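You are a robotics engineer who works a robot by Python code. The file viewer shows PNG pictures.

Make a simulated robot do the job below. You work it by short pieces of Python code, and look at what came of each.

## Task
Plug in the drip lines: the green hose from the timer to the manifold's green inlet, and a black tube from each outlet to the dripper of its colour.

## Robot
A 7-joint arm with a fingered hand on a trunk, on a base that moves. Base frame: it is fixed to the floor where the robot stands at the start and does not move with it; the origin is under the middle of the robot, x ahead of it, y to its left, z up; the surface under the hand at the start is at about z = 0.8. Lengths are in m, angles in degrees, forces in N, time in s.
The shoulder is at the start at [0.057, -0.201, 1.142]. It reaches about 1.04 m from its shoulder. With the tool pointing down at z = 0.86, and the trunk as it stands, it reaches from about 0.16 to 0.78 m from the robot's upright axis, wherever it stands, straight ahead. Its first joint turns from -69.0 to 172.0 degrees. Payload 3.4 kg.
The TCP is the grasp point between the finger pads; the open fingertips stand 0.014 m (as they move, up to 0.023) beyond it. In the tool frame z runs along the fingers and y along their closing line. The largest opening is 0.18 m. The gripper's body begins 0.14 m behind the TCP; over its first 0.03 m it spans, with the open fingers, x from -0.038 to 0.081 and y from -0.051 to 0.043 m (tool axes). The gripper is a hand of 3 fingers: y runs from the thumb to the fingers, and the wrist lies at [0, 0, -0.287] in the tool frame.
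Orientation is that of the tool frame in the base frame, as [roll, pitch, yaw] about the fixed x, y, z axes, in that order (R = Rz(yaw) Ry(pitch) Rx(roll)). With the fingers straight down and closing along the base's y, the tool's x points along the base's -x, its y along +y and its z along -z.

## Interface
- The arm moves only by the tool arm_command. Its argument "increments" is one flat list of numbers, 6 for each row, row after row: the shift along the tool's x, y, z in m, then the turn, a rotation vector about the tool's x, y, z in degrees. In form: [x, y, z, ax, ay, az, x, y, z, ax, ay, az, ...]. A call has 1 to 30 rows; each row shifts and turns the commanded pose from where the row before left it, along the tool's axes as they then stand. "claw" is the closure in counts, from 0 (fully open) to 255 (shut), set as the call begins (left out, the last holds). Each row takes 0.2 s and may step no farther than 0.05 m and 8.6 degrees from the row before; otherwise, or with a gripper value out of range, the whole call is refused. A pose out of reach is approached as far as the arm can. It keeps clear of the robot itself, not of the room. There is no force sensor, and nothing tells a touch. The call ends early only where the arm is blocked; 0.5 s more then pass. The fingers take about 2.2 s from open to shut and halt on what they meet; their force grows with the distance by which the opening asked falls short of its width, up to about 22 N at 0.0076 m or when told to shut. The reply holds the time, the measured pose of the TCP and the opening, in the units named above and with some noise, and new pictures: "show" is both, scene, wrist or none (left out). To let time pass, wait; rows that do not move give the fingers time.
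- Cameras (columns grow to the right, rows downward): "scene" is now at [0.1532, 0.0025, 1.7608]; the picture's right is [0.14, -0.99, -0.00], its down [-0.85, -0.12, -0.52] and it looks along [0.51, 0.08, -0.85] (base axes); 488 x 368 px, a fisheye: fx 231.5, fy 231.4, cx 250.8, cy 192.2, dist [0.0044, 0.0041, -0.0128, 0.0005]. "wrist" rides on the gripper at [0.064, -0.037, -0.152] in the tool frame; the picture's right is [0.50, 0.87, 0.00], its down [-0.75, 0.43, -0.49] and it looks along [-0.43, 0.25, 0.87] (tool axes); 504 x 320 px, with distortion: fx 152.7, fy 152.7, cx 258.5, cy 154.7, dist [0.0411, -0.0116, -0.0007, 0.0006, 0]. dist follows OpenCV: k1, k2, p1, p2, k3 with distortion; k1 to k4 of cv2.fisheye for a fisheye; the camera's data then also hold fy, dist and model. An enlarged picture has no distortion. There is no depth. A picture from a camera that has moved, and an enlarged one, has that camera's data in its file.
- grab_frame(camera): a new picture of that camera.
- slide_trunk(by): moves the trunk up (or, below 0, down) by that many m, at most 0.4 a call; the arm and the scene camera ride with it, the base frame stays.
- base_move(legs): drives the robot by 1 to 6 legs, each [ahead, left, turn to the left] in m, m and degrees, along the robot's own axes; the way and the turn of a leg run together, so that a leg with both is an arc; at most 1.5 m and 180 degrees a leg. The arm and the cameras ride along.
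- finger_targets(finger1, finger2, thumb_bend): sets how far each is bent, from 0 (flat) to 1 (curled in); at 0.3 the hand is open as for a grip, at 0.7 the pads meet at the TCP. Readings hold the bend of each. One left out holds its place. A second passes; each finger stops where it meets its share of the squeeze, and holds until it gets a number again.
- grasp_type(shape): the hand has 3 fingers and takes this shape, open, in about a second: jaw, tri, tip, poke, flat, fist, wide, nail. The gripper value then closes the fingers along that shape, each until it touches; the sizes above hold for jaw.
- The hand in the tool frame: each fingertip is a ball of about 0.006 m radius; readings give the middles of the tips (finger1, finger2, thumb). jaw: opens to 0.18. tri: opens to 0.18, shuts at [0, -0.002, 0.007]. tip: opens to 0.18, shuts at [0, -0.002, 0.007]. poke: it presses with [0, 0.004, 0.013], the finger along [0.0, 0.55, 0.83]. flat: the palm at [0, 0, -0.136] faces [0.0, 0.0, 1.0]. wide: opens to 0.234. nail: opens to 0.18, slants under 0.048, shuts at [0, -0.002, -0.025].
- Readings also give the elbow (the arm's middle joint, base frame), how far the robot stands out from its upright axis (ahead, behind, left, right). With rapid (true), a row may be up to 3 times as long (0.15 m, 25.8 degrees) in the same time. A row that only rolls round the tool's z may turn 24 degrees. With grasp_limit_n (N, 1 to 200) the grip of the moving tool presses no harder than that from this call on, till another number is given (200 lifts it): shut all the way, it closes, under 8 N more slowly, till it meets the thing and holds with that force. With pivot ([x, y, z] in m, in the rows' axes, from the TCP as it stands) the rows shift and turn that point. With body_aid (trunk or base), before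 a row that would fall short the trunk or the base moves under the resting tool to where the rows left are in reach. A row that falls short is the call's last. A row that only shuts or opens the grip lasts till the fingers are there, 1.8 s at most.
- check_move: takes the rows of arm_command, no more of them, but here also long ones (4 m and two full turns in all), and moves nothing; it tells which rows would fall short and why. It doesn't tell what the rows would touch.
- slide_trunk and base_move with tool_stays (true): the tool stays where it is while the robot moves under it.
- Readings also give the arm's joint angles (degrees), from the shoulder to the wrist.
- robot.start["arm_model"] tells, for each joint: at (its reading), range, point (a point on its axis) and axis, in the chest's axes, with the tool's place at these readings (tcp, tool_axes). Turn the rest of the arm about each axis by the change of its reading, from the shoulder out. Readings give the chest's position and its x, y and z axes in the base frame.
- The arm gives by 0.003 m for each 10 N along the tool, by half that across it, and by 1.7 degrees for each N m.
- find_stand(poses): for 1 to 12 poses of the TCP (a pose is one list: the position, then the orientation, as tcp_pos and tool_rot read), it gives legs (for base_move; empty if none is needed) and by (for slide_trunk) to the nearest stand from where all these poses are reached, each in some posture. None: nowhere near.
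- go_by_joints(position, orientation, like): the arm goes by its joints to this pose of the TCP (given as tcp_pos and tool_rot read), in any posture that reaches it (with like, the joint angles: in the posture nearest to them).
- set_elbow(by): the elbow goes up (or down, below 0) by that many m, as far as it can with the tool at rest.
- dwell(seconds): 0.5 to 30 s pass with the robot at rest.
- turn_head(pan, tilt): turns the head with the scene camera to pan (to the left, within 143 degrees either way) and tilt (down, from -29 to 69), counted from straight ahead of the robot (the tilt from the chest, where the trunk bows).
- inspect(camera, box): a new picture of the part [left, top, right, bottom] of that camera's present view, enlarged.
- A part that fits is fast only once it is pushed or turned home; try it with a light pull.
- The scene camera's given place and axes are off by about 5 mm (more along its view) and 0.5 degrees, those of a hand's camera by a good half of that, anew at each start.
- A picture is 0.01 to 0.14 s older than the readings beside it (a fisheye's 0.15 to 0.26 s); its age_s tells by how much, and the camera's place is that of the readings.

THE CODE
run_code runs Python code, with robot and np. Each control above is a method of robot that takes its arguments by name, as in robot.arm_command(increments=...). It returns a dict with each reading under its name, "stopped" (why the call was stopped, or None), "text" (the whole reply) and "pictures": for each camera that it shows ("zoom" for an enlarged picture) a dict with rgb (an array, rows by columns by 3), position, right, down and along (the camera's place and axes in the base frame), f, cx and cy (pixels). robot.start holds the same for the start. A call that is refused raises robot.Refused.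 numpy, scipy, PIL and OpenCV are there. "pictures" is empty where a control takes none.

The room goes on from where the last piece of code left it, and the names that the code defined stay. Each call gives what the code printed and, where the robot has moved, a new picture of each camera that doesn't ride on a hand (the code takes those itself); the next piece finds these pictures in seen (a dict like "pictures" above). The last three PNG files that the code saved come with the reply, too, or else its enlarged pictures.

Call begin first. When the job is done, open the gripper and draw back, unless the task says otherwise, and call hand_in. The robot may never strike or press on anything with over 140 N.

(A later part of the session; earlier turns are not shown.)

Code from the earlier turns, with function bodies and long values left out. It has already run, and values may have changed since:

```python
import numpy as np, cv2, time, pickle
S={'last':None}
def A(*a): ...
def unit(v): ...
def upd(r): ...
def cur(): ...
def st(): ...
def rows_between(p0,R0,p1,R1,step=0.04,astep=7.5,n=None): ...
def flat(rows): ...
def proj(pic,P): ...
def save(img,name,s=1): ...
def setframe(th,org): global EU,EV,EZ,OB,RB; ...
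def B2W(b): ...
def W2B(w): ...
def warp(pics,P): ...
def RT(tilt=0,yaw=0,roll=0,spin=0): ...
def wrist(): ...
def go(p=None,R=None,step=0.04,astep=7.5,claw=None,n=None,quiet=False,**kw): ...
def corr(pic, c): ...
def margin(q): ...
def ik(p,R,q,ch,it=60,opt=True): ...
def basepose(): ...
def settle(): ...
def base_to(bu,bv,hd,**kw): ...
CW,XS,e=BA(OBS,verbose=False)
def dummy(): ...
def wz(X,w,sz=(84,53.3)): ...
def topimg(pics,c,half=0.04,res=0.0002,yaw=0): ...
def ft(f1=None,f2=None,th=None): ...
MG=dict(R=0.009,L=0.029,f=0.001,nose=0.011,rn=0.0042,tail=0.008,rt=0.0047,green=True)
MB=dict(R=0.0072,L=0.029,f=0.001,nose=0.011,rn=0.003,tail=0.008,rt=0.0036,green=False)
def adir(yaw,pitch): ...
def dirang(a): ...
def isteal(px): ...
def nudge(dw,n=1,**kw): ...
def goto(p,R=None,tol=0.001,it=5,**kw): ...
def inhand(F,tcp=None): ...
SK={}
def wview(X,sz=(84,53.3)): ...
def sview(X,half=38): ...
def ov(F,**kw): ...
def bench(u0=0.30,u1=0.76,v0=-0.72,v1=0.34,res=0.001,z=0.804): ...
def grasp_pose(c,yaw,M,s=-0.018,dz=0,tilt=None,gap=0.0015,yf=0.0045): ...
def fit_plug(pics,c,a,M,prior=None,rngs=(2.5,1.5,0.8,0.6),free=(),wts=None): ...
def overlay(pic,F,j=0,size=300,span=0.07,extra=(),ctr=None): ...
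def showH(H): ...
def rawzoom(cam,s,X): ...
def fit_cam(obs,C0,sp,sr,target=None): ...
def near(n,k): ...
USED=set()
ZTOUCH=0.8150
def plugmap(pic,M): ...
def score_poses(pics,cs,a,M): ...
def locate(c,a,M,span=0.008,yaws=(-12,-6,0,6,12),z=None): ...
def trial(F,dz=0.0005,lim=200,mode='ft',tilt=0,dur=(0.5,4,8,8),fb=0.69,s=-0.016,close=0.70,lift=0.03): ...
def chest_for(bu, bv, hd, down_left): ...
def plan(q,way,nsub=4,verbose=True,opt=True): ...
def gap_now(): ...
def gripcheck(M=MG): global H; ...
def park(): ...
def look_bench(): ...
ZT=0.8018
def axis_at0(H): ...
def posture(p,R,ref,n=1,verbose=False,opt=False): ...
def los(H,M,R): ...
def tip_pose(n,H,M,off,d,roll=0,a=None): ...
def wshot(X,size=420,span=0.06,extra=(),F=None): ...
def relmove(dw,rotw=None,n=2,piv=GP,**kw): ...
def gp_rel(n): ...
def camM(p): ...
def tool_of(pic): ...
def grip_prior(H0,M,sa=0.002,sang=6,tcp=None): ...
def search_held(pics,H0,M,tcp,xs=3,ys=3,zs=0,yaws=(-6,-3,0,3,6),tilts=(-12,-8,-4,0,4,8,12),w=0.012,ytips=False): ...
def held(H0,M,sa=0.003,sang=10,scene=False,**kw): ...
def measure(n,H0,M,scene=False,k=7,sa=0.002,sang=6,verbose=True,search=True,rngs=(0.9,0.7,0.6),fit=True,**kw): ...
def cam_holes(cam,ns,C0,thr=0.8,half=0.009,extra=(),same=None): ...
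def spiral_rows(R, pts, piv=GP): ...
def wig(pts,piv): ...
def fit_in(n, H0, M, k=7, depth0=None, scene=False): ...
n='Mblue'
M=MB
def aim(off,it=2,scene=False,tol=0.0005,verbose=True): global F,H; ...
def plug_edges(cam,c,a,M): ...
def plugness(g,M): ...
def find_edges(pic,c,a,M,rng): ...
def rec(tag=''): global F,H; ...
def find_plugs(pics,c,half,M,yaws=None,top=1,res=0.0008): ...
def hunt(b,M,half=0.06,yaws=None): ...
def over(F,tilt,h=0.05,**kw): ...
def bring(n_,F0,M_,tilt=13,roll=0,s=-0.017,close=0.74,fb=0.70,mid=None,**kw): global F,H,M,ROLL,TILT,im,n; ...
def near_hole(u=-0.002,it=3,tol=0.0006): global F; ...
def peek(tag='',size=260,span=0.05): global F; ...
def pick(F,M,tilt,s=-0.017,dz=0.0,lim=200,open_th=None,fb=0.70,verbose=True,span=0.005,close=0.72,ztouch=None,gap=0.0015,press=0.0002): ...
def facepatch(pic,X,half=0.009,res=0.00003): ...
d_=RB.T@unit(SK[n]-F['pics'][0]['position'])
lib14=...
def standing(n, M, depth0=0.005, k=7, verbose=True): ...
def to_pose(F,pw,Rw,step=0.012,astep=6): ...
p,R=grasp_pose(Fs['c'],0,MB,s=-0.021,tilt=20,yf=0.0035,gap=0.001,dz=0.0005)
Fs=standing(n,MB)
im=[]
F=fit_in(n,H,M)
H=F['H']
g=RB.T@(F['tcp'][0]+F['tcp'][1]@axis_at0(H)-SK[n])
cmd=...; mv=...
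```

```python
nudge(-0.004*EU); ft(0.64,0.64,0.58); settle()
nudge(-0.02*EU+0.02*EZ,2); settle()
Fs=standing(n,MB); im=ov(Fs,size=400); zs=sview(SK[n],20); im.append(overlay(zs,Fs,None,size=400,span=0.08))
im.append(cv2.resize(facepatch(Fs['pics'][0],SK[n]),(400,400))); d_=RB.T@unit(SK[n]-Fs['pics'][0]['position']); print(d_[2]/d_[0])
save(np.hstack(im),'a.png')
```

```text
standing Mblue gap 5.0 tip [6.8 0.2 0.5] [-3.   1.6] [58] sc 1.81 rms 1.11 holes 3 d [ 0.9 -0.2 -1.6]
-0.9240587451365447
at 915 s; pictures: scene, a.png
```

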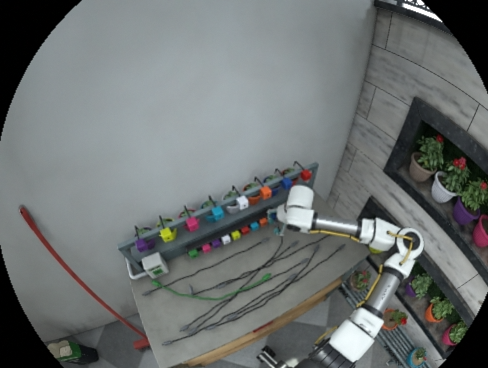

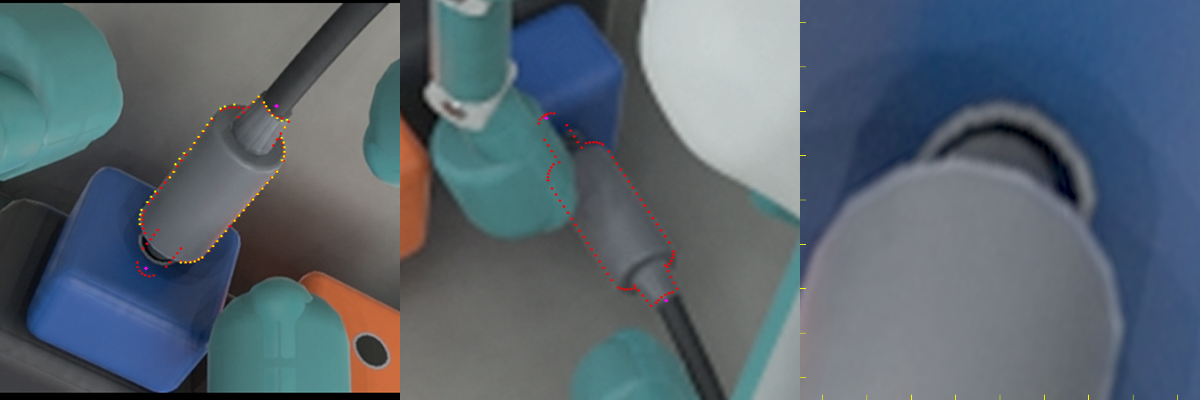

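```python
q0=np.array(S['last']['joint angles']); print(q0)
def plan2(q,way,cb,nsub=5):
    prev=None; ch=chest_for(*cb)
    for b,tl,sp in way:
        x=A(*b,tl,sp)
        for s in (np.linspace(0,1,nsub+1)[1:] if prev is not None else [1]):
            y=x if prev is None else prev*(1-s)+s*x
            q,e,P=ik(B2W(y[:3]),RT(y[3],0,0,y[4]),q,ch,it=16)
        prev=x; print(b,tl,sp,q.round(),'e %.3f m %.0f'%(e,margin(q)),'elb',W2B(P[3]).round(2),'wr',W2B(P[5]).round(2))
    return q
for cb in [(-0.01,0,10,0.183),(-0.12,0,10,0.183),(-0.01,0.1,10,0.183)]:
    print(cb); plan2(q0,[((0.65,-0.39,0.87),20,0),((0.60,-0.39,0.92),35,-45),((0.62,-0.39,0.90),60,-90),((0.66,-0.39,0.845),60,-90)],cb)
dummy()
```

```text
[  4.2 104.1   7.3 119.   87.2 -67.6 -45.2]
(-0.01, 0, 10, 0.183)
(0.65, -0.39, 0.87) 20 0 [  6. 103.   7. 119.  88. -68. -47.] e 0.000 m 25 elb [ 0.22 -0.54  1.16] wr [ 0.55 -0.39  1.14]
(0.6, -0.39, 0.92) 35 -45 [ 58. 112. -44. 137.  76. -56. -84.] e 0.000 m 7 elb [ 0.11 -0.55  1.18] wr [ 0.44 -0.39  1.16]
(0.62, -0.39, 0.9) 60 -90 [ 59. 116. -77. 137.  -2. -30. -78.] e 0.000 m 7 elb [ 0.08 -0.55  1.18] wr [ 0.37 -0.39  1.04]
(0.66, -0.39, 0.845) 60 -90 [ 40. 109. -66. 128. -15. -31. -63.] e 0.000 m 16 elb [ 0.14 -0.56  1.17] wr [ 0.41 -0.39  0.99]
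(-0.12, 0, 10, 0.183)
(0.65, -0.39, 0.87) 20 0 [-26. 119.  29.  97.  99. -58. -55.] e 0.000 m 28 elb [ 0.2  -0.48  1.21] wr [ 0.55 -0.39  1.14]
(0.6, -0.39, 0.92) 35 -45 [  4.  97.  13. 119.  74. -64. -89.] e 0.000 m 25 elb [ 0.11 -0.55  1.12] wr [ 0.44 -0.39  1.16]
(0.62, -0.39, 0.9) 60 -90 [ -11.   73.   21.  127.   31.  -52. -127.] e 0.000 m 17 elb [ 0.05 -0.55  0.97] wr [ 0.37 -0.39  1.04]
(0.66, -0.39, 0.845) 60 -90 [  -1.   85.   -6.  116.   17.  -37. -105.] e 0.000 m 28 elb [ 0.09 -0.56  1.03] wr [ 0.41 -0.39  0.99]
(-0.01, 0.1, 10, 0.183)
(0.65, -0.39, 0.87) 20 0 [ 34.  98. -19. 108.  89. -72. -63.] e 0.000 m 36 elb [ 0.19 -0.46  1.13] wr [ 0.55 -0.39  1.14]
(0.6, -0.39, 0.92) 35 -45 [  66.  115.  -55.  126.   85.  -52. -103.] e 0.000 m 18 elb [ 0.07 -0.45  1.17] wr [ 0.44 -0.39  1.16]
(0.62, -0.39, 0.9) 60 -90 [ 76. 120. -90. 127.  11. -16. -96.] e 0.000 m 17 elb [ 0.03 -0.45  1.15] wr [ 0.37 -0.39  1.04]
(0.66, -0.39, 0.845) 60 -90 [ 63. 111. -85. 114. -23. -13. -60.] e 0.000 m 30 elb [ 0.09 -0.46  1.15] wr [ 0.41 -0.39  0.99]
at 915 s; pictures: d.png
```

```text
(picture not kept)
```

```python
import inspect as _insp, glob
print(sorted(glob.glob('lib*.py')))
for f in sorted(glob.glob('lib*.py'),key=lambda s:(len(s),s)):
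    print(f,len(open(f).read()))
print(st())
```

```text
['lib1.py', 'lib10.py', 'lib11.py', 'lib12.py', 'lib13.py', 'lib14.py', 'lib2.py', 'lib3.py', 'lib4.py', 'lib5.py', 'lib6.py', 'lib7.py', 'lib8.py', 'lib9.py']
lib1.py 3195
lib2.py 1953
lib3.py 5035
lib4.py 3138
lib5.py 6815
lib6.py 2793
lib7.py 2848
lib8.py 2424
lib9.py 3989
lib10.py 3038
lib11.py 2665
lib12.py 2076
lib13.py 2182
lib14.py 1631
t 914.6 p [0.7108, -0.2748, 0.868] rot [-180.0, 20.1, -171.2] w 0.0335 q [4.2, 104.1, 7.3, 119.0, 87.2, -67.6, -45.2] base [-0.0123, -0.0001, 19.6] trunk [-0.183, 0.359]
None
at 915 s; pictures: none, as the robot has not moved
```

```python
n='Mblue'; M=MB
F=standing(n,M)
w=wrist(); save(w['rgb'],'w.png',2)
s=robot.grab_frame(camera='scene')['pictures']['scene']; save(s['rgb'],'s.png',2)
save(overlay(F['pics'][0],F,size=500,span=0.07),'o.png')
print(W2B(cur()[0]))
```

```text
standing Mblue gap 5.6 tip [6.2 0.3 0.4] [-2.6  0.8] [56] sc 1.81 rms 1.04 holes 3 d [ 0.9 -0.2 -1.6]
[ 0.6599 -0.3811  0.868 ]
at 915 s; pictures: w.png, s.png, o.png
```

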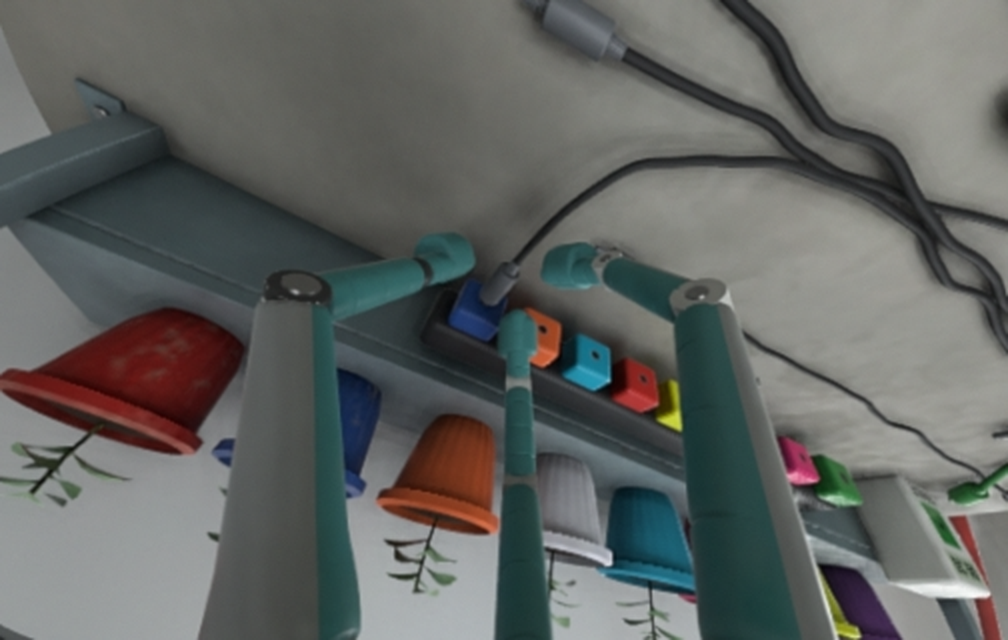

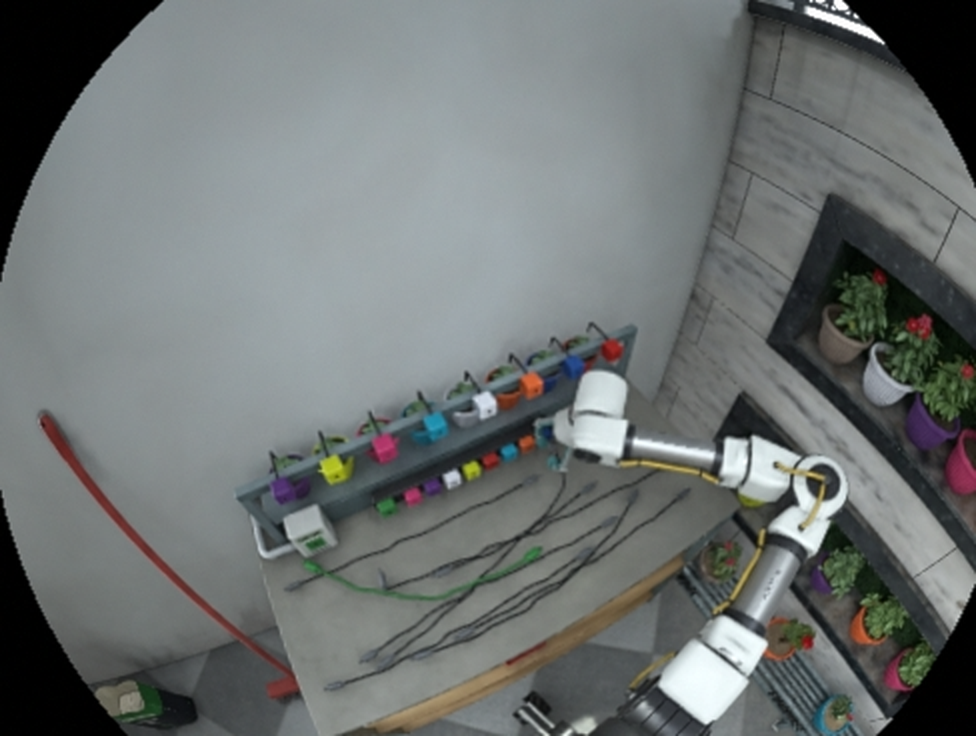

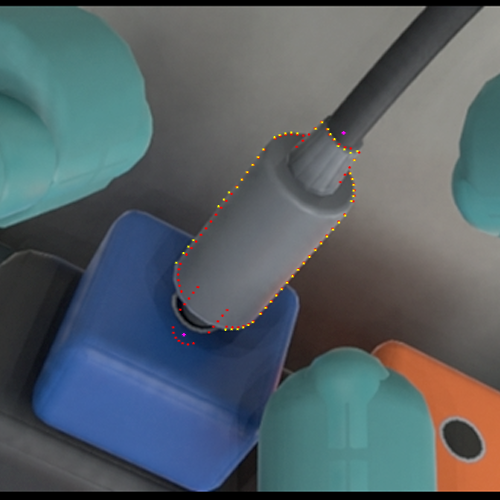

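```python
v=W2B(SK[n])[1]
print((RB.T@RT(60,0,0,-90)).round(2))
r=go(B2W([0.63,v,0.90]),RT(22,0,0,0),step=0.02); print(r['ok'])
r=go(B2W([0.60,v,0.92]),RT(35,0,0,-45)); print(r['ok']); st()
r=go(B2W([0.62,v,0.89]),RT(60,0,0,-90)); print(r['ok']); st()
ft(0.65,0.65,0.55); print(S['last']['fingertips'])
F=standing(n,M)
w=wrist(); save(w['rgb'],'w.png',2)
save(overlay(F['pics'][0],F,size=400,span=0.07),'o.png')
```

```text
[[-0.   -0.5   0.87]
 [-1.    0.    0.  ]
 [-0.   -0.87 -0.5 ]]
True
True
t 917.8 p [0.6517, -0.2943, 0.9201] rot [-153.6, 24.2, -120.1] w 0.0335 q [47.8, 119.7, -40.2, 137.9, 76.6, -46.4, -81.9] base [-0.0124, -0.0001, 19.6] trunk [-0.183, 0.359]
True
t 920.2 p [0.6745, -0.291, 0.8892] rot [-120.3, 0.0, -81.3] w 0.0335 q [63.5, 116.3, -81.9, 137.7, -0.9, -31.4, -80.2] base [-0.0123, -0.0001, 19.6] trunk [-0.183, 0.359]
[[0.0166, 0.0091, 0.0073], [-0.015, 0.0091, 0.0086], [-0.0002, -0.0405, 0.0076]]
standing Mblue gap 4.9 tip [ 6.9 -0.2  0.3] [-3.6  1. ] [45] sc 1.78 rms 0.91 holes 6 d [-1.2 -0.3 -0.8]
at 921 s; pictures: scene, w.png, o.png
```

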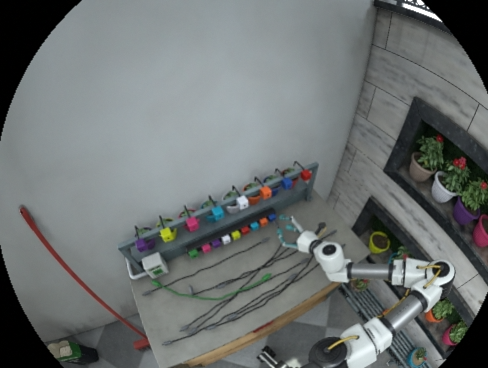

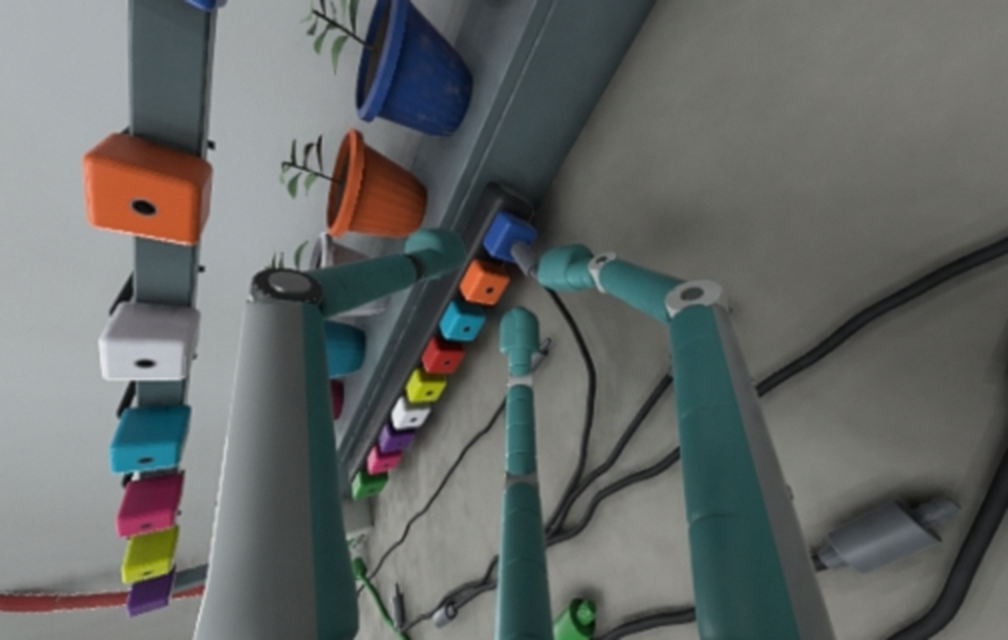

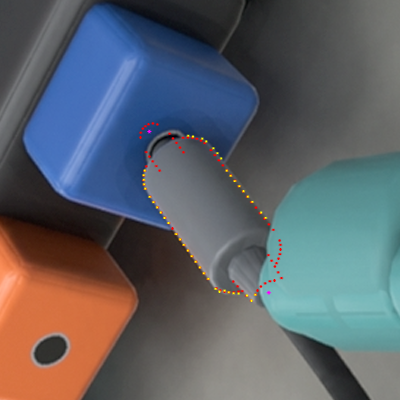

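```python
PP=A(0,0.0056,0.0078)
def push_target(F,tilt=60,back=0.0085,up=0.0005):
    R=RT(tilt,0,0,-90); X=F['c']-(F['M']['L']+back)*F['a']+up*EZ
    return X-R@PP,R
def pp_err(F):
    pt,Rt=F['tcp']; X=pt+Rt@PP; e=X-(F['c']-F['M']['L']*F['a']); lf=unit(np.cross(EZ,F['a'])); return A(e@F['a'],e@lf,e@np.cross(F['a'],lf))
p,R=push_target(F)
to_pose(F,p+0.012*EZ-0.008*EU,R)
F=standing(n,M); print(pp_err(F)*1000)
p,R=push_target(F); to_pose(F,p,R,step=0.006)
F=standing(n,M); print(pp_err(F)*1000); st()
save(overlay(F['pics'][0],F,size=400,span=0.07),'o.png')
```

```text
standing Mblue gap 5.2 tip [ 6.6 -0.2  0.5] [-3.9  1.7] [51] sc 1.79 rms 0.91 holes 5 d [-0.9 -0.7 -0.2]
[-15.5019   0.275   13.9963]
standing Mblue gap 4.8 tip [ 7.  -0.2  0.5] [-4.3  1.9] [57] sc 2.03 rms 0.98 holes 5 d [-2.1  0.2 -1.4]
[-9.1799 -1.4002 -0.0414]
t 923.6 p [0.7093, -0.2826, 0.8519] rot [-119.9, -0.1, -81.3] w 0.0365 q [64.9, 107.9, -85.2, 131.7, -4.6, -33.8, -79.1] base [-0.0123, -0.0001, 19.6] trunk [-0.183, 0.359]
at 924 s; pictures: scene, o.png
```

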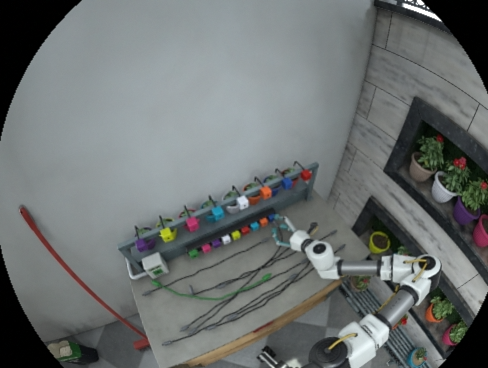

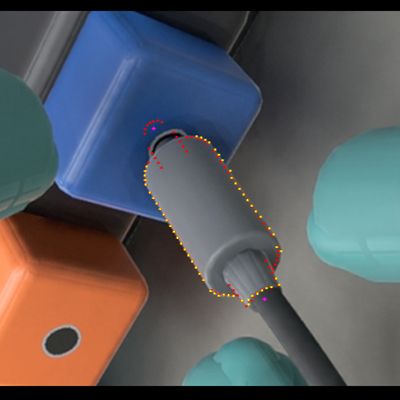

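```python
e=pp_err(F); nudge((-0.0075-e[0])*EU+(0.0005-e[1])*EV*0.9+(0.0007-e[2])*EZ)
F=standing(n,M); print(pp_err(F)*1000)
ims=[overlay(F['pics'][0],F,size=330,span=0.06)]
ft(0.685,0.685,None); print(S['last']['bend'],S['last']['fingertips'])
F=standing(n,M); print(pp_err(F)*1000); st()
ims.append(overlay(F['pics'][0],F,size=330,span=0.06))
z=sview(F['c']-0.02*EU,30); ims.append(overlay(z,F,None,size=330,span=0.1))
save(np.hstack(ims),'o.png')
```

```text
standing Mblue gap 5.1 tip [ 6.7 -0.3  0.5] [-4.2  1.7] [58] sc 2.00 rms 0.98 holes 5 d [-0.6  0.6 -0.4]
[-7.6883  1.2432  0.0487]
[0.69, 0.68, 0.55] [[0.0091, 0.0053, 0.0072], [-0.0101, 0.0058, 0.0079], [-0.0002, -0.0405, 0.0076]]
standing Mblue gap 4.8 tip [ 7.  -0.4  0.2] [-6.2  0.6] [49] sc 1.69 rms 0.83 holes 5 d [-0.7  0.6 -0.4]
[-8.1923 -0.8604 -0.5903]
t 925.5 p [0.7088, -0.2812, 0.8512] rot [-119.9, -0.2, -81.3] w 0.031 q [64.7, 107.6, -84.8, 131.8, -4.1, -34.2, -79.5] base [-0.0123, -0.0001, 19.6] trunk [-0.183, 0.359]
at 925 s; pictures: scene, o.png
```

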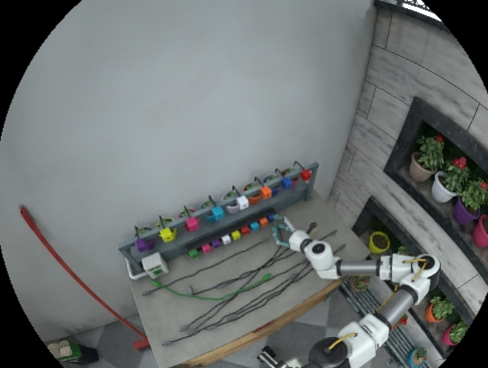

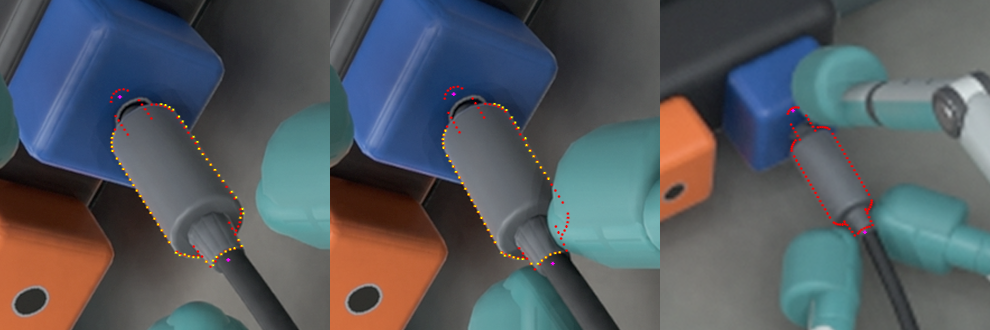

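```python
ft(0.695,0.695,None); print(S['last']['bend'],S['last']['fingertips'])
t0=F['tcp'][0].copy(); ims=[]; cum=0
def pushstep(d,dz=0,dv=0):
    global F,cum
    nudge(d*EU+dz*EZ+dv*EV,max(1,int(np.ceil(abs(d)/0.004)))); cum+=d
    F=standing(n,M); print('  cmd %.1f moved'%(cum*1000),(RB.T@(F['tcp'][0]-t0)*1000).round(1),'pp',(pp_err(F)*1000).round(1),S['last']['fingertips'][:2],S['last']['tool_rot'])
    ims.append(overlay(F['pics'][0],F,size=330,span=0.06))
pushstep(0.004,0.0008); pushstep(0.004); pushstep(0.004)
save(np.hstack(ims),'o.png')
```

```text
[0.68, 0.68, 0.55] [[0.0075, 0.0053, 0.008], [-0.0087, 0.0054, 0.0088], [-0.0002, -0.0405, 0.0076]]
standing Mblue gap 4.3 tip [ 7.5 -0.7 -0.1] [-4.4 -2.7] [47] sc 1.59 rms 0.97 holes 5 d [ 0.1 -0.1 -1. ]
  cmd 4.0 moved [2.7 0.7 0.7] pp [-6.   1.8 -2.2] [[0.0124, 0.0047, 0.0057], [-0.0055, 0.0054, 0.0053]] [-120.1, -0.1, -81.3]
standing Mblue gap 4.4 tip [ 7.3 -0.5  0.4] [-7.   1.6] [42] sc 1.56 rms 0.81 holes 5 d [-0.4  0.  -1.3]
  cmd 8.0 moved [5.  0.2 1. ] pp [-3.6 -0.6  0.9] [[0.0088, 0.0082, 0.0055], [-0.0076, 0.007, 0.0073]] [-120.1, -0.1, -81.3]
standing Mblue gap 3.6 tip [ 8.1 -0.7  0.8] [-6.1  3.5] [43] sc 1.63 rms 0.82 holes 5 d [-0.4 -0.2 -1. ]
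  cmd 12.0 moved [ 5.4 -0.1  1.4] pp [-3.9 -0.1  2.4] [[0.0092, 0.0093, 0.0087], [-0.0082, 0.0066, 0.0089]] [-120.4, -0.1, -81.3]
at 930 s; pictures: scene, o.png
```

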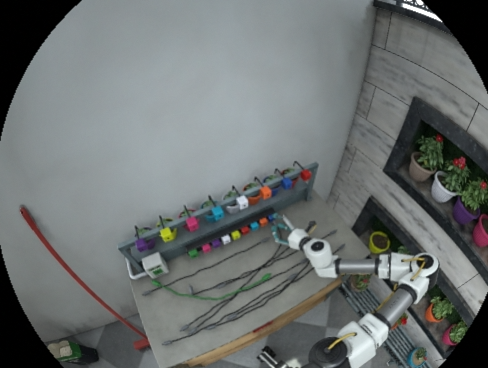

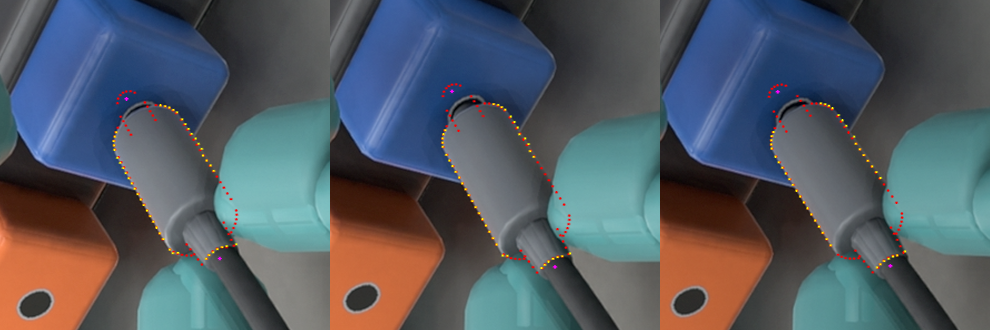

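```python
ims=[]
pushstep(0.003,0.0003); pushstep(0.003)
save(np.hstack(ims),'o.png')
```

```text
standing Mblue gap -1.5 tip [13.3 -0.3 -0.5] [-5. -3.] [37] sc 1.40 rms 0.79 holes 5 d [-0.   0.7 -0.5]
  cmd 15.0 moved [ 7.1 -0.8  0.4] pp [-7.3 -0.6 -2.5] [[0.0096, 0.0031, 0.0085], [-0.0076, 0.0013, 0.0069]] [-120.5, 0.0, -81.5]
standing Mblue gap -1.3 tip [13.1 -0.1 -0.2] [-4.7 -1.7] [37] sc 1.45 rms 0.82 holes 5 d [-1.4  0.9 -1.9]
  cmd 18.0 moved [11.4  0.2  0.7] pp [-2.9  0.7 -1.3] [[0.0123, 0.0049, 0.0092], [-0.0099, 0.0051, 0.008]] [-120.3, -0.2, -81.4]
at 931 s; pictures: scene, o.png
```

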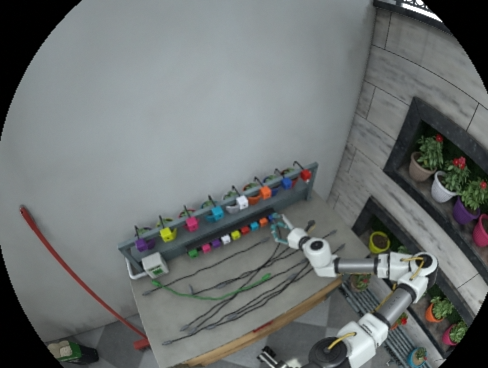

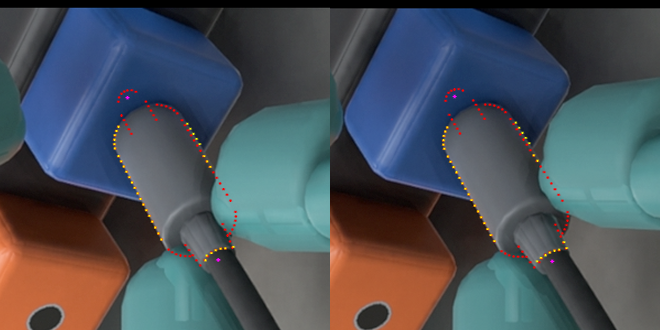

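```python
nudge(-0.011*EU,3); ft(0.65,0.65,None)
ims=[]
F=standing(n,M); ims.append(overlay(F['pics'][0],F,size=330,span=0.06)); print(pp_err(F)*1000)
nudge(-0.01*EU+0.02*EZ,2)
F=standing(n,M); ims.append(overlay(F['pics'][0],F,size=330,span=0.06))
z=sview(F['c']-0.02*EU,30); ims.append(overlay(z,F,None,size=330,span=0.1))
save(np.hstack(ims),'o.png'); st()
```

```text
standing Mblue gap -0.1 tip [11.8 -0.2  0.4] [-2.8  0.2] [51] sc 1.95 rms 0.98 holes 5 d [ 0.6 -0.8 -0.1]
[-5.5785  1.7857  1.0893]
standing Mblue gap -0.6 tip [12.4 -0.3  0.2] [-3.1  0.5] [37] sc 1.52 rms 0.72 holes 5 d [-0.5 -0.8 -0.1]
t 934.3 p [0.7059, -0.2803, 0.8725] rot [-120.0, -0.1, -81.3] w 0.0357 q [63.0, 109.7, -80.5, 133.7, 0.3, -34.1, -81.9] base [-0.0123, -0.0001, 19.6] trunk [-0.183, 0.359]
at 934 s; pictures: scene, o.png
```

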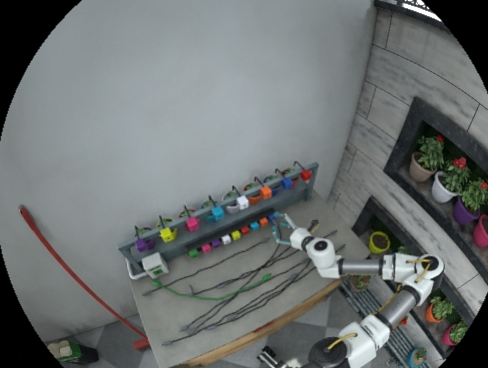

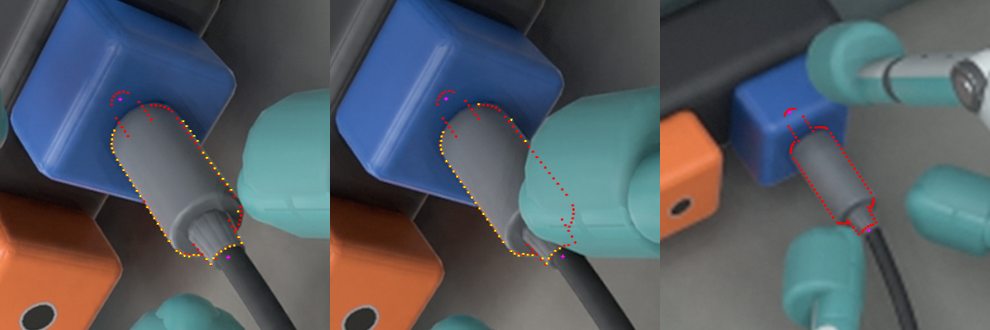

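```python
USED.add('Mblue')
r=go(B2W([0.60,-0.40,0.92]),RT(45,0,0,-60)); print(r['ok'])
r=go(B2W([0.55,-0.50,0.98]),RT(13,0,0,-20)); print(r['ok']); st()
import dis
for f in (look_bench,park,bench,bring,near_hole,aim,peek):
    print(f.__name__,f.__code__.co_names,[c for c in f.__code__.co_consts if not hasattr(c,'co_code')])
save(bench(),'o.png')
```

```text
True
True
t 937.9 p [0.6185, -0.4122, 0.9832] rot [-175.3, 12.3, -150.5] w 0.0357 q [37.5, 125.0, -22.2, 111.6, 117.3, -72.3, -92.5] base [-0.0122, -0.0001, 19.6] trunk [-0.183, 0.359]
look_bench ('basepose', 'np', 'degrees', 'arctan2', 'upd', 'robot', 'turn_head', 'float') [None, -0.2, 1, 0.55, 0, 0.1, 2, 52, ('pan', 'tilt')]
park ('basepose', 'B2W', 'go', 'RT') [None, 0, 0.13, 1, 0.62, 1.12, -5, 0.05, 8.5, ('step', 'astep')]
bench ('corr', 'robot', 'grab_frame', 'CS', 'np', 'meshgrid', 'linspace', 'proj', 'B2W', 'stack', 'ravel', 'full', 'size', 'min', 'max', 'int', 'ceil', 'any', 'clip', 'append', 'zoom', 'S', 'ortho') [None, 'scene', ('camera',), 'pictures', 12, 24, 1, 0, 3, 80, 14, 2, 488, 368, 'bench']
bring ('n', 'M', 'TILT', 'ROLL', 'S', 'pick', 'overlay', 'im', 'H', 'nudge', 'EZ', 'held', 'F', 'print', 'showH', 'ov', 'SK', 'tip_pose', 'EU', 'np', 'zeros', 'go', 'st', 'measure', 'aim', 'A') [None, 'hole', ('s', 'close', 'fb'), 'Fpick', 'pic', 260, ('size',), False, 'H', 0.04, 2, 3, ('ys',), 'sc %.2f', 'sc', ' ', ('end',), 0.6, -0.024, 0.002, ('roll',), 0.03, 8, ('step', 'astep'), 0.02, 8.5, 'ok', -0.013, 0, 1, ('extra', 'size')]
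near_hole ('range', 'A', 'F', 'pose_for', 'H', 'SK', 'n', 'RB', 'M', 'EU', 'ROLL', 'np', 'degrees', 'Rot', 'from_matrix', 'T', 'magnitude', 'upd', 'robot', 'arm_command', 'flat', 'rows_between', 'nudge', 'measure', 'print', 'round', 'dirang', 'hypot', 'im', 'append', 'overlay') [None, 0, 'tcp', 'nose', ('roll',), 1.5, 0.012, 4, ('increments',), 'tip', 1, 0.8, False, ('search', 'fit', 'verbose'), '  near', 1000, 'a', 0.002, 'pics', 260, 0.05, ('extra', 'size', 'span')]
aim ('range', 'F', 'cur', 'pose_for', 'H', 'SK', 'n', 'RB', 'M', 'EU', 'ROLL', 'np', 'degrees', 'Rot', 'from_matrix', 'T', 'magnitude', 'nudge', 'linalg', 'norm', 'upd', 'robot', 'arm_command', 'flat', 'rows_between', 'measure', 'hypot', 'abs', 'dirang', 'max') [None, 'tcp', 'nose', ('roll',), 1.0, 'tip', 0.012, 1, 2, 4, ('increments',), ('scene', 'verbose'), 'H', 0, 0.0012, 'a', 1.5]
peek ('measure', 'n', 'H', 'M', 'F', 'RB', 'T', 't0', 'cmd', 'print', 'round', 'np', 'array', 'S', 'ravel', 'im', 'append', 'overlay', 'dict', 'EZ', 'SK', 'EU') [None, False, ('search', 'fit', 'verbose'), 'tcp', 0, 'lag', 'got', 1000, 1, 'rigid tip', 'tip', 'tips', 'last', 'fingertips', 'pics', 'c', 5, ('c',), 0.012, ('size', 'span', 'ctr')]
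at 938 s; pictures: scene, o.png
```

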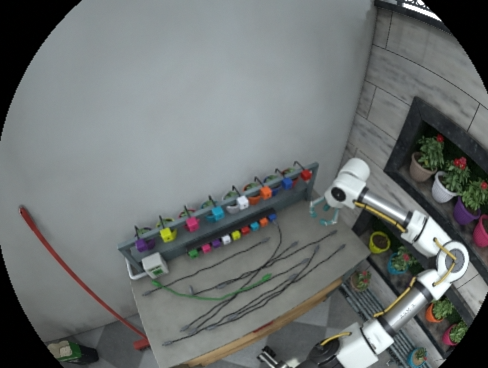

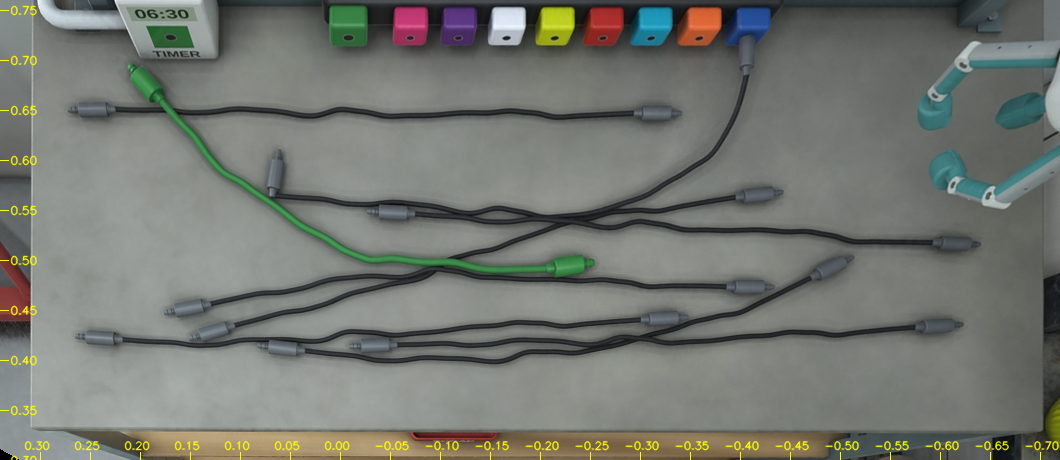

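```python
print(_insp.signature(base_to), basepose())
ft(0.67,0.67,0.6)
r=go(B2W([0.52,-0.42,0.98]),RT(13,0,0,0)); print(r['ok'])
base_to(-0.01,0.45,10); print(basepose()); st()
QI=[4,104,7,119,87,-68,-45]
print(posture(B2W([0.55,0.08,0.93]),RT(13,45,0,0),[10,100,0,110,90,-68,-90],opt=True)); st()
r=go(B2W([0.615,0.135,0.87]),RT(13,48,0,0)); print(r['ok']); st()
w=wrist(); c=B2W([0.63,0.15,ZT+0.0035]); z=wz(c,w,(200,127))
img,P=topimg([z],c,0.08,0.0004); save(img,'o.png'); save(w['rgb'],'w.png',2)
```

```text
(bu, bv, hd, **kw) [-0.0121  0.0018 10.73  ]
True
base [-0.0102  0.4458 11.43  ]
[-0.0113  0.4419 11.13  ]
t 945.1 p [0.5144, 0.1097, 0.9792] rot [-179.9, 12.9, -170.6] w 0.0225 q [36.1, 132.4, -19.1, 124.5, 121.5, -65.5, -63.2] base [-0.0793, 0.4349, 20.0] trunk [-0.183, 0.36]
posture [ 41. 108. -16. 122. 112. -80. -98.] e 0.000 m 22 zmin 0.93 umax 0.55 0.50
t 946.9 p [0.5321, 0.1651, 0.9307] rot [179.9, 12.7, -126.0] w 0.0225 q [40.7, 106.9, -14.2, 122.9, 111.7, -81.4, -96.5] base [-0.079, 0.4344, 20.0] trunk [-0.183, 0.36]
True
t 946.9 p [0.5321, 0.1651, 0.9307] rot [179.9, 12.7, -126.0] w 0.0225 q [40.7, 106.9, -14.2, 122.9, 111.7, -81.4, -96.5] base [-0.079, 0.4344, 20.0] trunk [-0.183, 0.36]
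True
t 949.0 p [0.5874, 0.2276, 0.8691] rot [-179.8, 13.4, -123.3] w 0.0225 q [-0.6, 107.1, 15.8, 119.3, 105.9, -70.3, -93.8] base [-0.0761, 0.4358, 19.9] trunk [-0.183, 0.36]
at 949 s; pictures: scene, o.png, w.png
```

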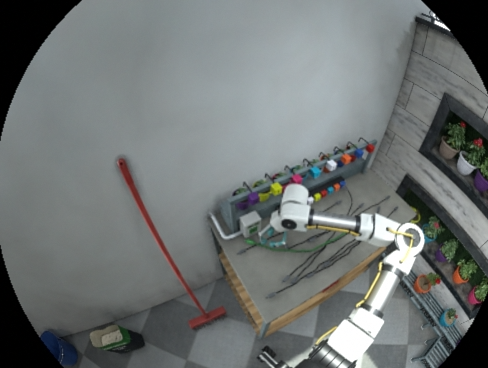

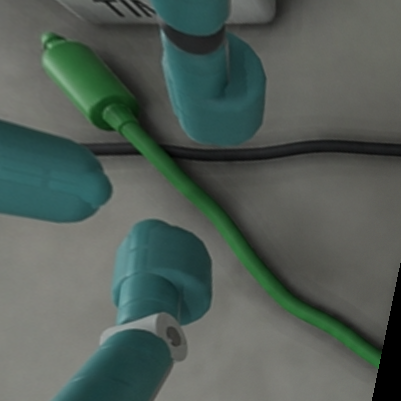

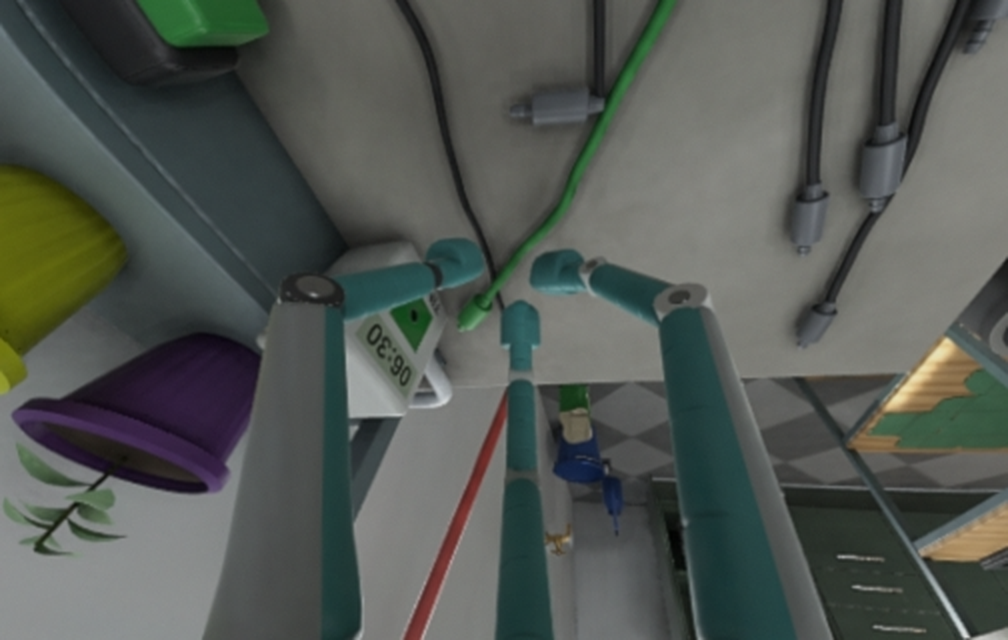

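```python
src='''
def tube_fit(c,yaw,green,half=0.012,wid=0.008):
    r_=0.0035 if green else 0.0025; c=c.copy(); c[2]=ZT+r_; z=wview(c); best=(-9,)
    ss=np.linspace(-half,half,13)
    for dy in np.arange(-24,25,4):
        a=adir(yaw+dy,0); lf=np.cross(EZ,a); ts=np.arange(-wid-0.006,wid+0.006,0.00025)
        g=warp([z],c+ss[:,None,None]*a+ts[None,:,None]*lf).astype(np.float32)
        m=np.clip(plugness(g,MG),0,1) if green else np.clip((0.75*np.percentile(g.mean(-1),70)-g.mean(-1))/30,0,1)
        m=np.where(isteal(g)|(g.max(-1)==0),0.3,m).mean(0); k=np.abs(np.arange(-24,25)*0.00025); K=(k<=r_)/(k<=r_).sum()-(k>r_)/(k>r_).sum()
        sc=np.convolve(m,K,'same'); sc[np.abs(ts)>wid]=-9; j=int(np.argmax(sc))
        if sc[j]>best[0]: best=(sc[j],c+ts[j]*lf,yaw+dy)
    return best[1],best[2],best[0],z
def tubepinch(c,yaw,green,tilt=5,th=0.62,lim=200,close=0.72,flip=False):
    ft(0.67,0.67,th); ft(0.70,0.70,th); r_=0.0035 if green else 0.0025; t=np.radians(tilt)
    def pose(c,yaw,h):
        R=RT(tilt,yaw,0,0); p=c-R@A(0,0.0035-0.006-r_-0.002,0.0072); p[2]=ZTOUCH+0.006*np.sin(t)-0.0072*(1-np.cos(t))+h; return p,R
    p,R=pose(c,yaw,0.015); r=goto(p,R,step=0.03,tol=0.003,it=1,grasp_limit_n=lim)
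    c,yaw,sc,z=tube_fit(c,yaw,green); print('tube',W2B(c).round(4),round(yaw),'sc %.2f'%sc)
    if sc<0.3: return None
    p,R=pose(c,yaw,0.007); to_pose(dict(tcp=tool_of(z)),p,R)
    z=wview(c); pt,Rt=tool_of(z); p,R=pose(c,yaw,0.0003); d=p-pt; d[2]=p[2]-(pt[2]+cur()[0][2])/2; nudge(d,2)
    print('z',round((cur()[0][2]-p[2])*1000,1)); ft(None,None,close); print(S['last']['fingertips'])
    return c,yaw
'''
open('lib15.py','w').write(src); exec(src)
S['hole']=None
out=tubepinch(B2W([0.624,0.144,0]),41,True)
ims=[]
def wimg(X,span=0.1,size=330):
    w=wrist(); dist=np.linalg.norm(X-w['position']); px=min(300,max(84,1.7*span/dist*152.7)); z=wz(X,w,(px,px*0.635))
    u0=proj(z,X); sc=z['f']/((X-z['position'])@z['along']); k=size/(span*sc)
    return cv2.warpAffine(z['rgb'],np.array([[k,0,size/2-k*u0[0]],[0,k,size/2-k*u0[1]]]),(size,size),flags=cv2.INTER_CUBIC)
ims.append(wimg(cur()[0]))
nudge(0.025*EZ,3); ims.append(wimg(cur()[0],0.16)); print(S['last']['fingertips'])
save(np.hstack(ims),'o.png')
```

```text
tube [0.6245 0.1434 0.8053] 41 sc 0.91
z -0.8
[[0.0058, 0.0074, 0.0081], [-0.0059, 0.007, 0.007], [-0.0006, -0.0089, 0.0081]]
[[0.0058, 0.0074, 0.0081], [-0.0058, 0.0077, 0.008], [-0.0006, -0.0089, 0.0081]]
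at 956 s; pictures: scene, o.png
```

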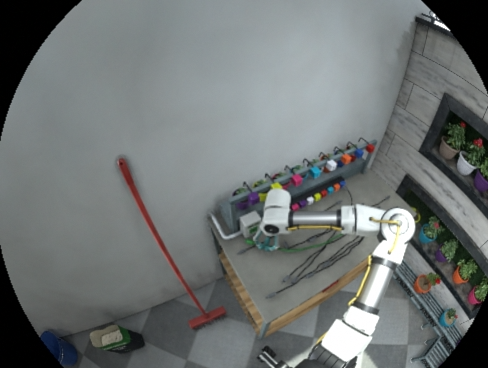

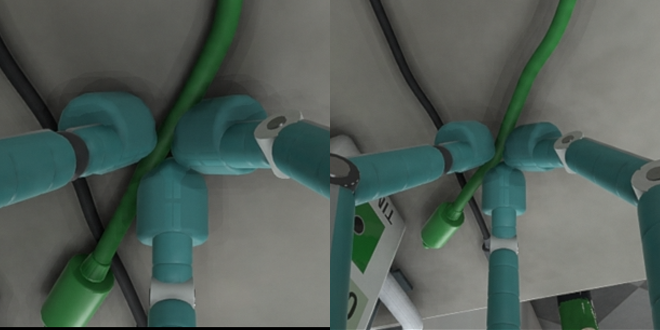

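```python
p,R=cur(); r=go(B2W([0.548,0.168,p[2]]),RT(5,55,0,0),step=0.015); ims=[wimg(cur()[0],0.16)]
nudge(-0.022*EZ,3); ft(0.66,0.66,0.6); nudge(0.05*EZ,3); ims.append(wimg(cur()[0]-0.05*EZ,0.25))
F0=hunt((0.58,0.21),MG,0.06); ims.append(cv2.resize(F0['img'],(330,330)))
save(np.hstack(ims),'o.png'); st()
```

```text
hunt [0.588 0.252 0.811] 68 1.85
t 960.6 p [0.5153, 0.2501, 0.8687] rot [179.9, 5.2, -116.1] w 0.024 q [2.3, 112.1, 15.0, 128.9, 109.1, -74.2, -91.6] base [-0.0761, 0.4358, 19.9] trunk [-0.183, 0.36]
at 961 s; pictures: scene, o.png
```

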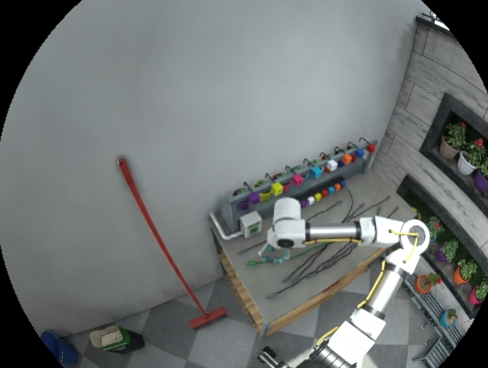

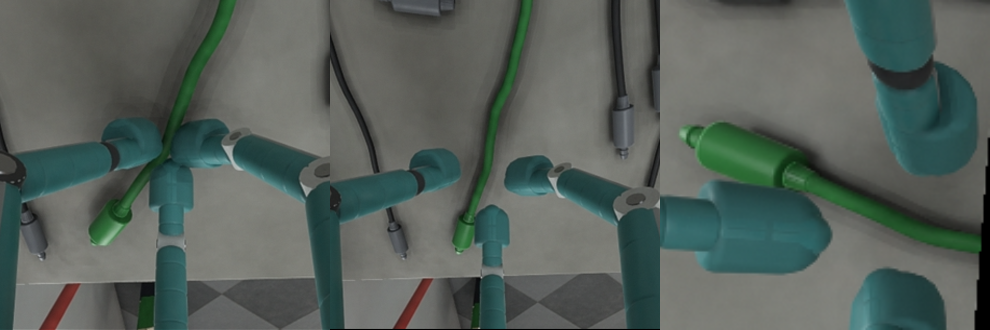

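```python
M=MG; n='T'; TILT=30; ROLL=0; S['hole']=None
r=over(F0,TILT,h=0.045); print(r['ok']); st()
F0=hunt(W2B(F0['c']-0.014*F0['a'])[:2],MG,0.035)
Fp=pick(F0,MG,TILT,s=-0.0185,close=0.72)
ims=[overlay(S['Fpick']['pic'],S['Fpick'],size=260)]
if Fp is not None:
    H=Fp['H']; showH(H); nudge(0.012*EZ,2)
    F=held(H,M,ys=3); H=F['H']; showH(H); print(S['last']['time'],F['n'],F['sc'],S['last']['fingertips']); ims.append(overlay(F['pics'][0],F,size=260))
    upd(robot.dwell(seconds=2)); F=held(H,M,ys=1.5); H=F['H']; showH(H); print(S['last']['time'],F['n'],F['sc'],S['last']['fingertips']); ims.append(overlay(F['pics'][0],F,size=260))
save(np.hstack(ims),'o.png'); st()
```

```text
True
t 962.0 p [0.5248, 0.3219, 0.8636] rot [180.0, 29.8, -103.2] w 0.024 q [13.5, 86.4, 10.2, 131.1, 102.4, -72.1, -105.9] base [-0.0761, 0.4357, 19.9] trunk [-0.183, 0.36]
hunt [0.588 0.253 0.811] 68 1.95
pick err mm: s -0.5 y 0.0 z 0.5 [54]
[[0.0049, 0.0023, 0.0065], [-0.0076, 0.0025, 0.0072], [0.0001, -0.0245, 0.0099]] 967.7 z0 8.9 cam 6.7
H [-15.9 -13.   15.7] yaw 1.1 tilt 29.4
H [-17.7 -10.7  18.8] yaw 0.8 tilt 29.3
968.6 [23] 1.2215724507967631 [[0.0049, 0.0023, 0.0065], [-0.0074, 0.0024, 0.0056], [0.0001, -0.0245, 0.0099]]
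H [-17.7 -10.7  18.9] yaw 0.9 tilt 29.5
970.6 [23] 1.1708272914091746 [[0.0049, 0.0023, 0.0065], [-0.0074, 0.0024, 0.0056], [0.0001, -0.0245, 0.0099]]
t 970.6 p [0.5226, 0.3144, 0.829] rot [-179.9, 29.8, -102.4] w 0.0123 q [7.2, 79.1, 14.8, 131.6, 96.6, -75.6, -107.9] base [-0.0761, 0.4358, 19.9] trunk [-0.183, 0.36]
at 971 s; pictures: scene, o.png
```

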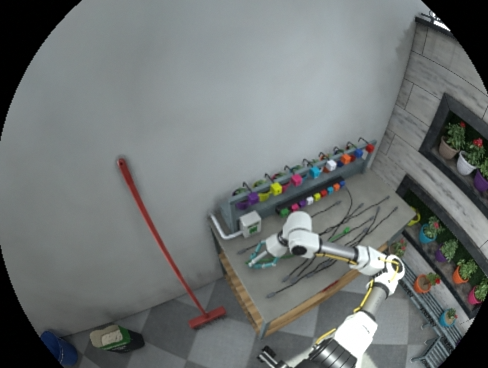

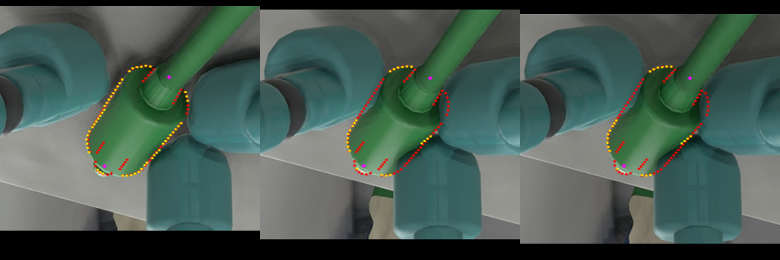

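```python
p,R=tip_pose(n,H,M,A(-0.045,0,-0.015),np.zeros(3),roll=ROLL); r=go(p,R,step=0.03,astep=8.5); print(r['ok'])
p,R=tip_pose(n,H,M,A(-0.022,0,0.001),np.zeros(3),roll=ROLL); r=go(p,R,step=0.02); st()
F=measure(n,H,M); im=[overlay(F['pics'][0],F,size=330,extra=[SK[n]])]
F2=measure(n,F['H'],M,scene=True,search=False); im.append(overlay(F2['pics'][1],F2,1,size=330,extra=[SK[n]])); print(F2['pics'][1]['nh'],S['last']['fingertips'])
save(np.hstack(im),'o.png')
```

```text
True
t 973.8 p [0.6098, 0.274, 0.8518] rot [-179.9, 29.3, -172.1] w 0.0117 q [-5.5, 108.5, 10.7, 136.5, 66.1, -60.9, -15.2] base [-0.0761, 0.4358, 19.9] trunk [-0.183, 0.36]
holes 3 True shift [-0.7 -0.2  0.1] tip-hole [-22.1   3.8   2.4] ang [0.2 0.4] n [14] rms 0.81 sc 0.82 H [-17.5 -11.   18.5] yaw 1.2 tilt 29.0
holes 3 True shift [-0.5 -0.3  0.2] tip-hole [-22.1   4.2   3.5] ang [1.  2.2] n [22, 0] rms 0.75 sc 0.00 H [-17.8 -10.6  17.8] yaw 2.1 tilt 27.3
6 [[0.0053, 0.0015, 0.0054], [-0.0074, 0.0024, 0.0056], [-0.0011, -0.0254, 0.0095]]
at 974 s; pictures: scene, o.png
```

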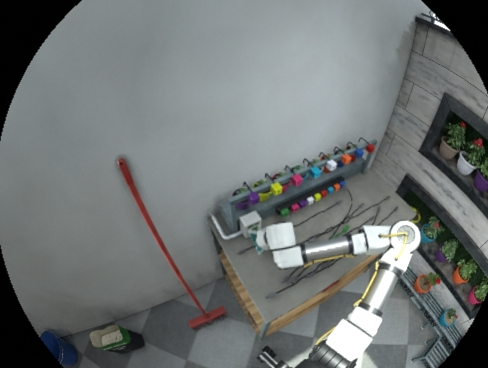

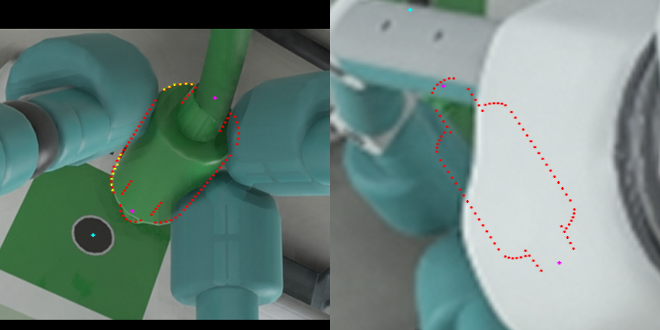

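```python
F=measure(n,H,M,search=False,rngs=(1.0,0.8,0.6))
a_=overlay(F['pics'][0],F,size=600,span=0.05,extra=[SK[n]],ctr=F['c']-0.006*F['a'])
b_=overlay(F['pics'][0],dict(F,c=F['c']+5*EZ),None,size=600,span=0.05,ctr=F['c']-0.006*F['a'])
save(np.hstack([a_,b_]),'o.png'); print(S['last']['time'])
```

```text
holes 3 True shift [-0.5 -0.3  0.2] tip-hole [-22.    4.3   3.6] ang [1.1 2.3] n [22] rms 0.80 sc 0.00 H [-17.8 -10.6  17.8] yaw 2.1 tilt 27.2
973.8
at 974 s; pictures: o.png
```

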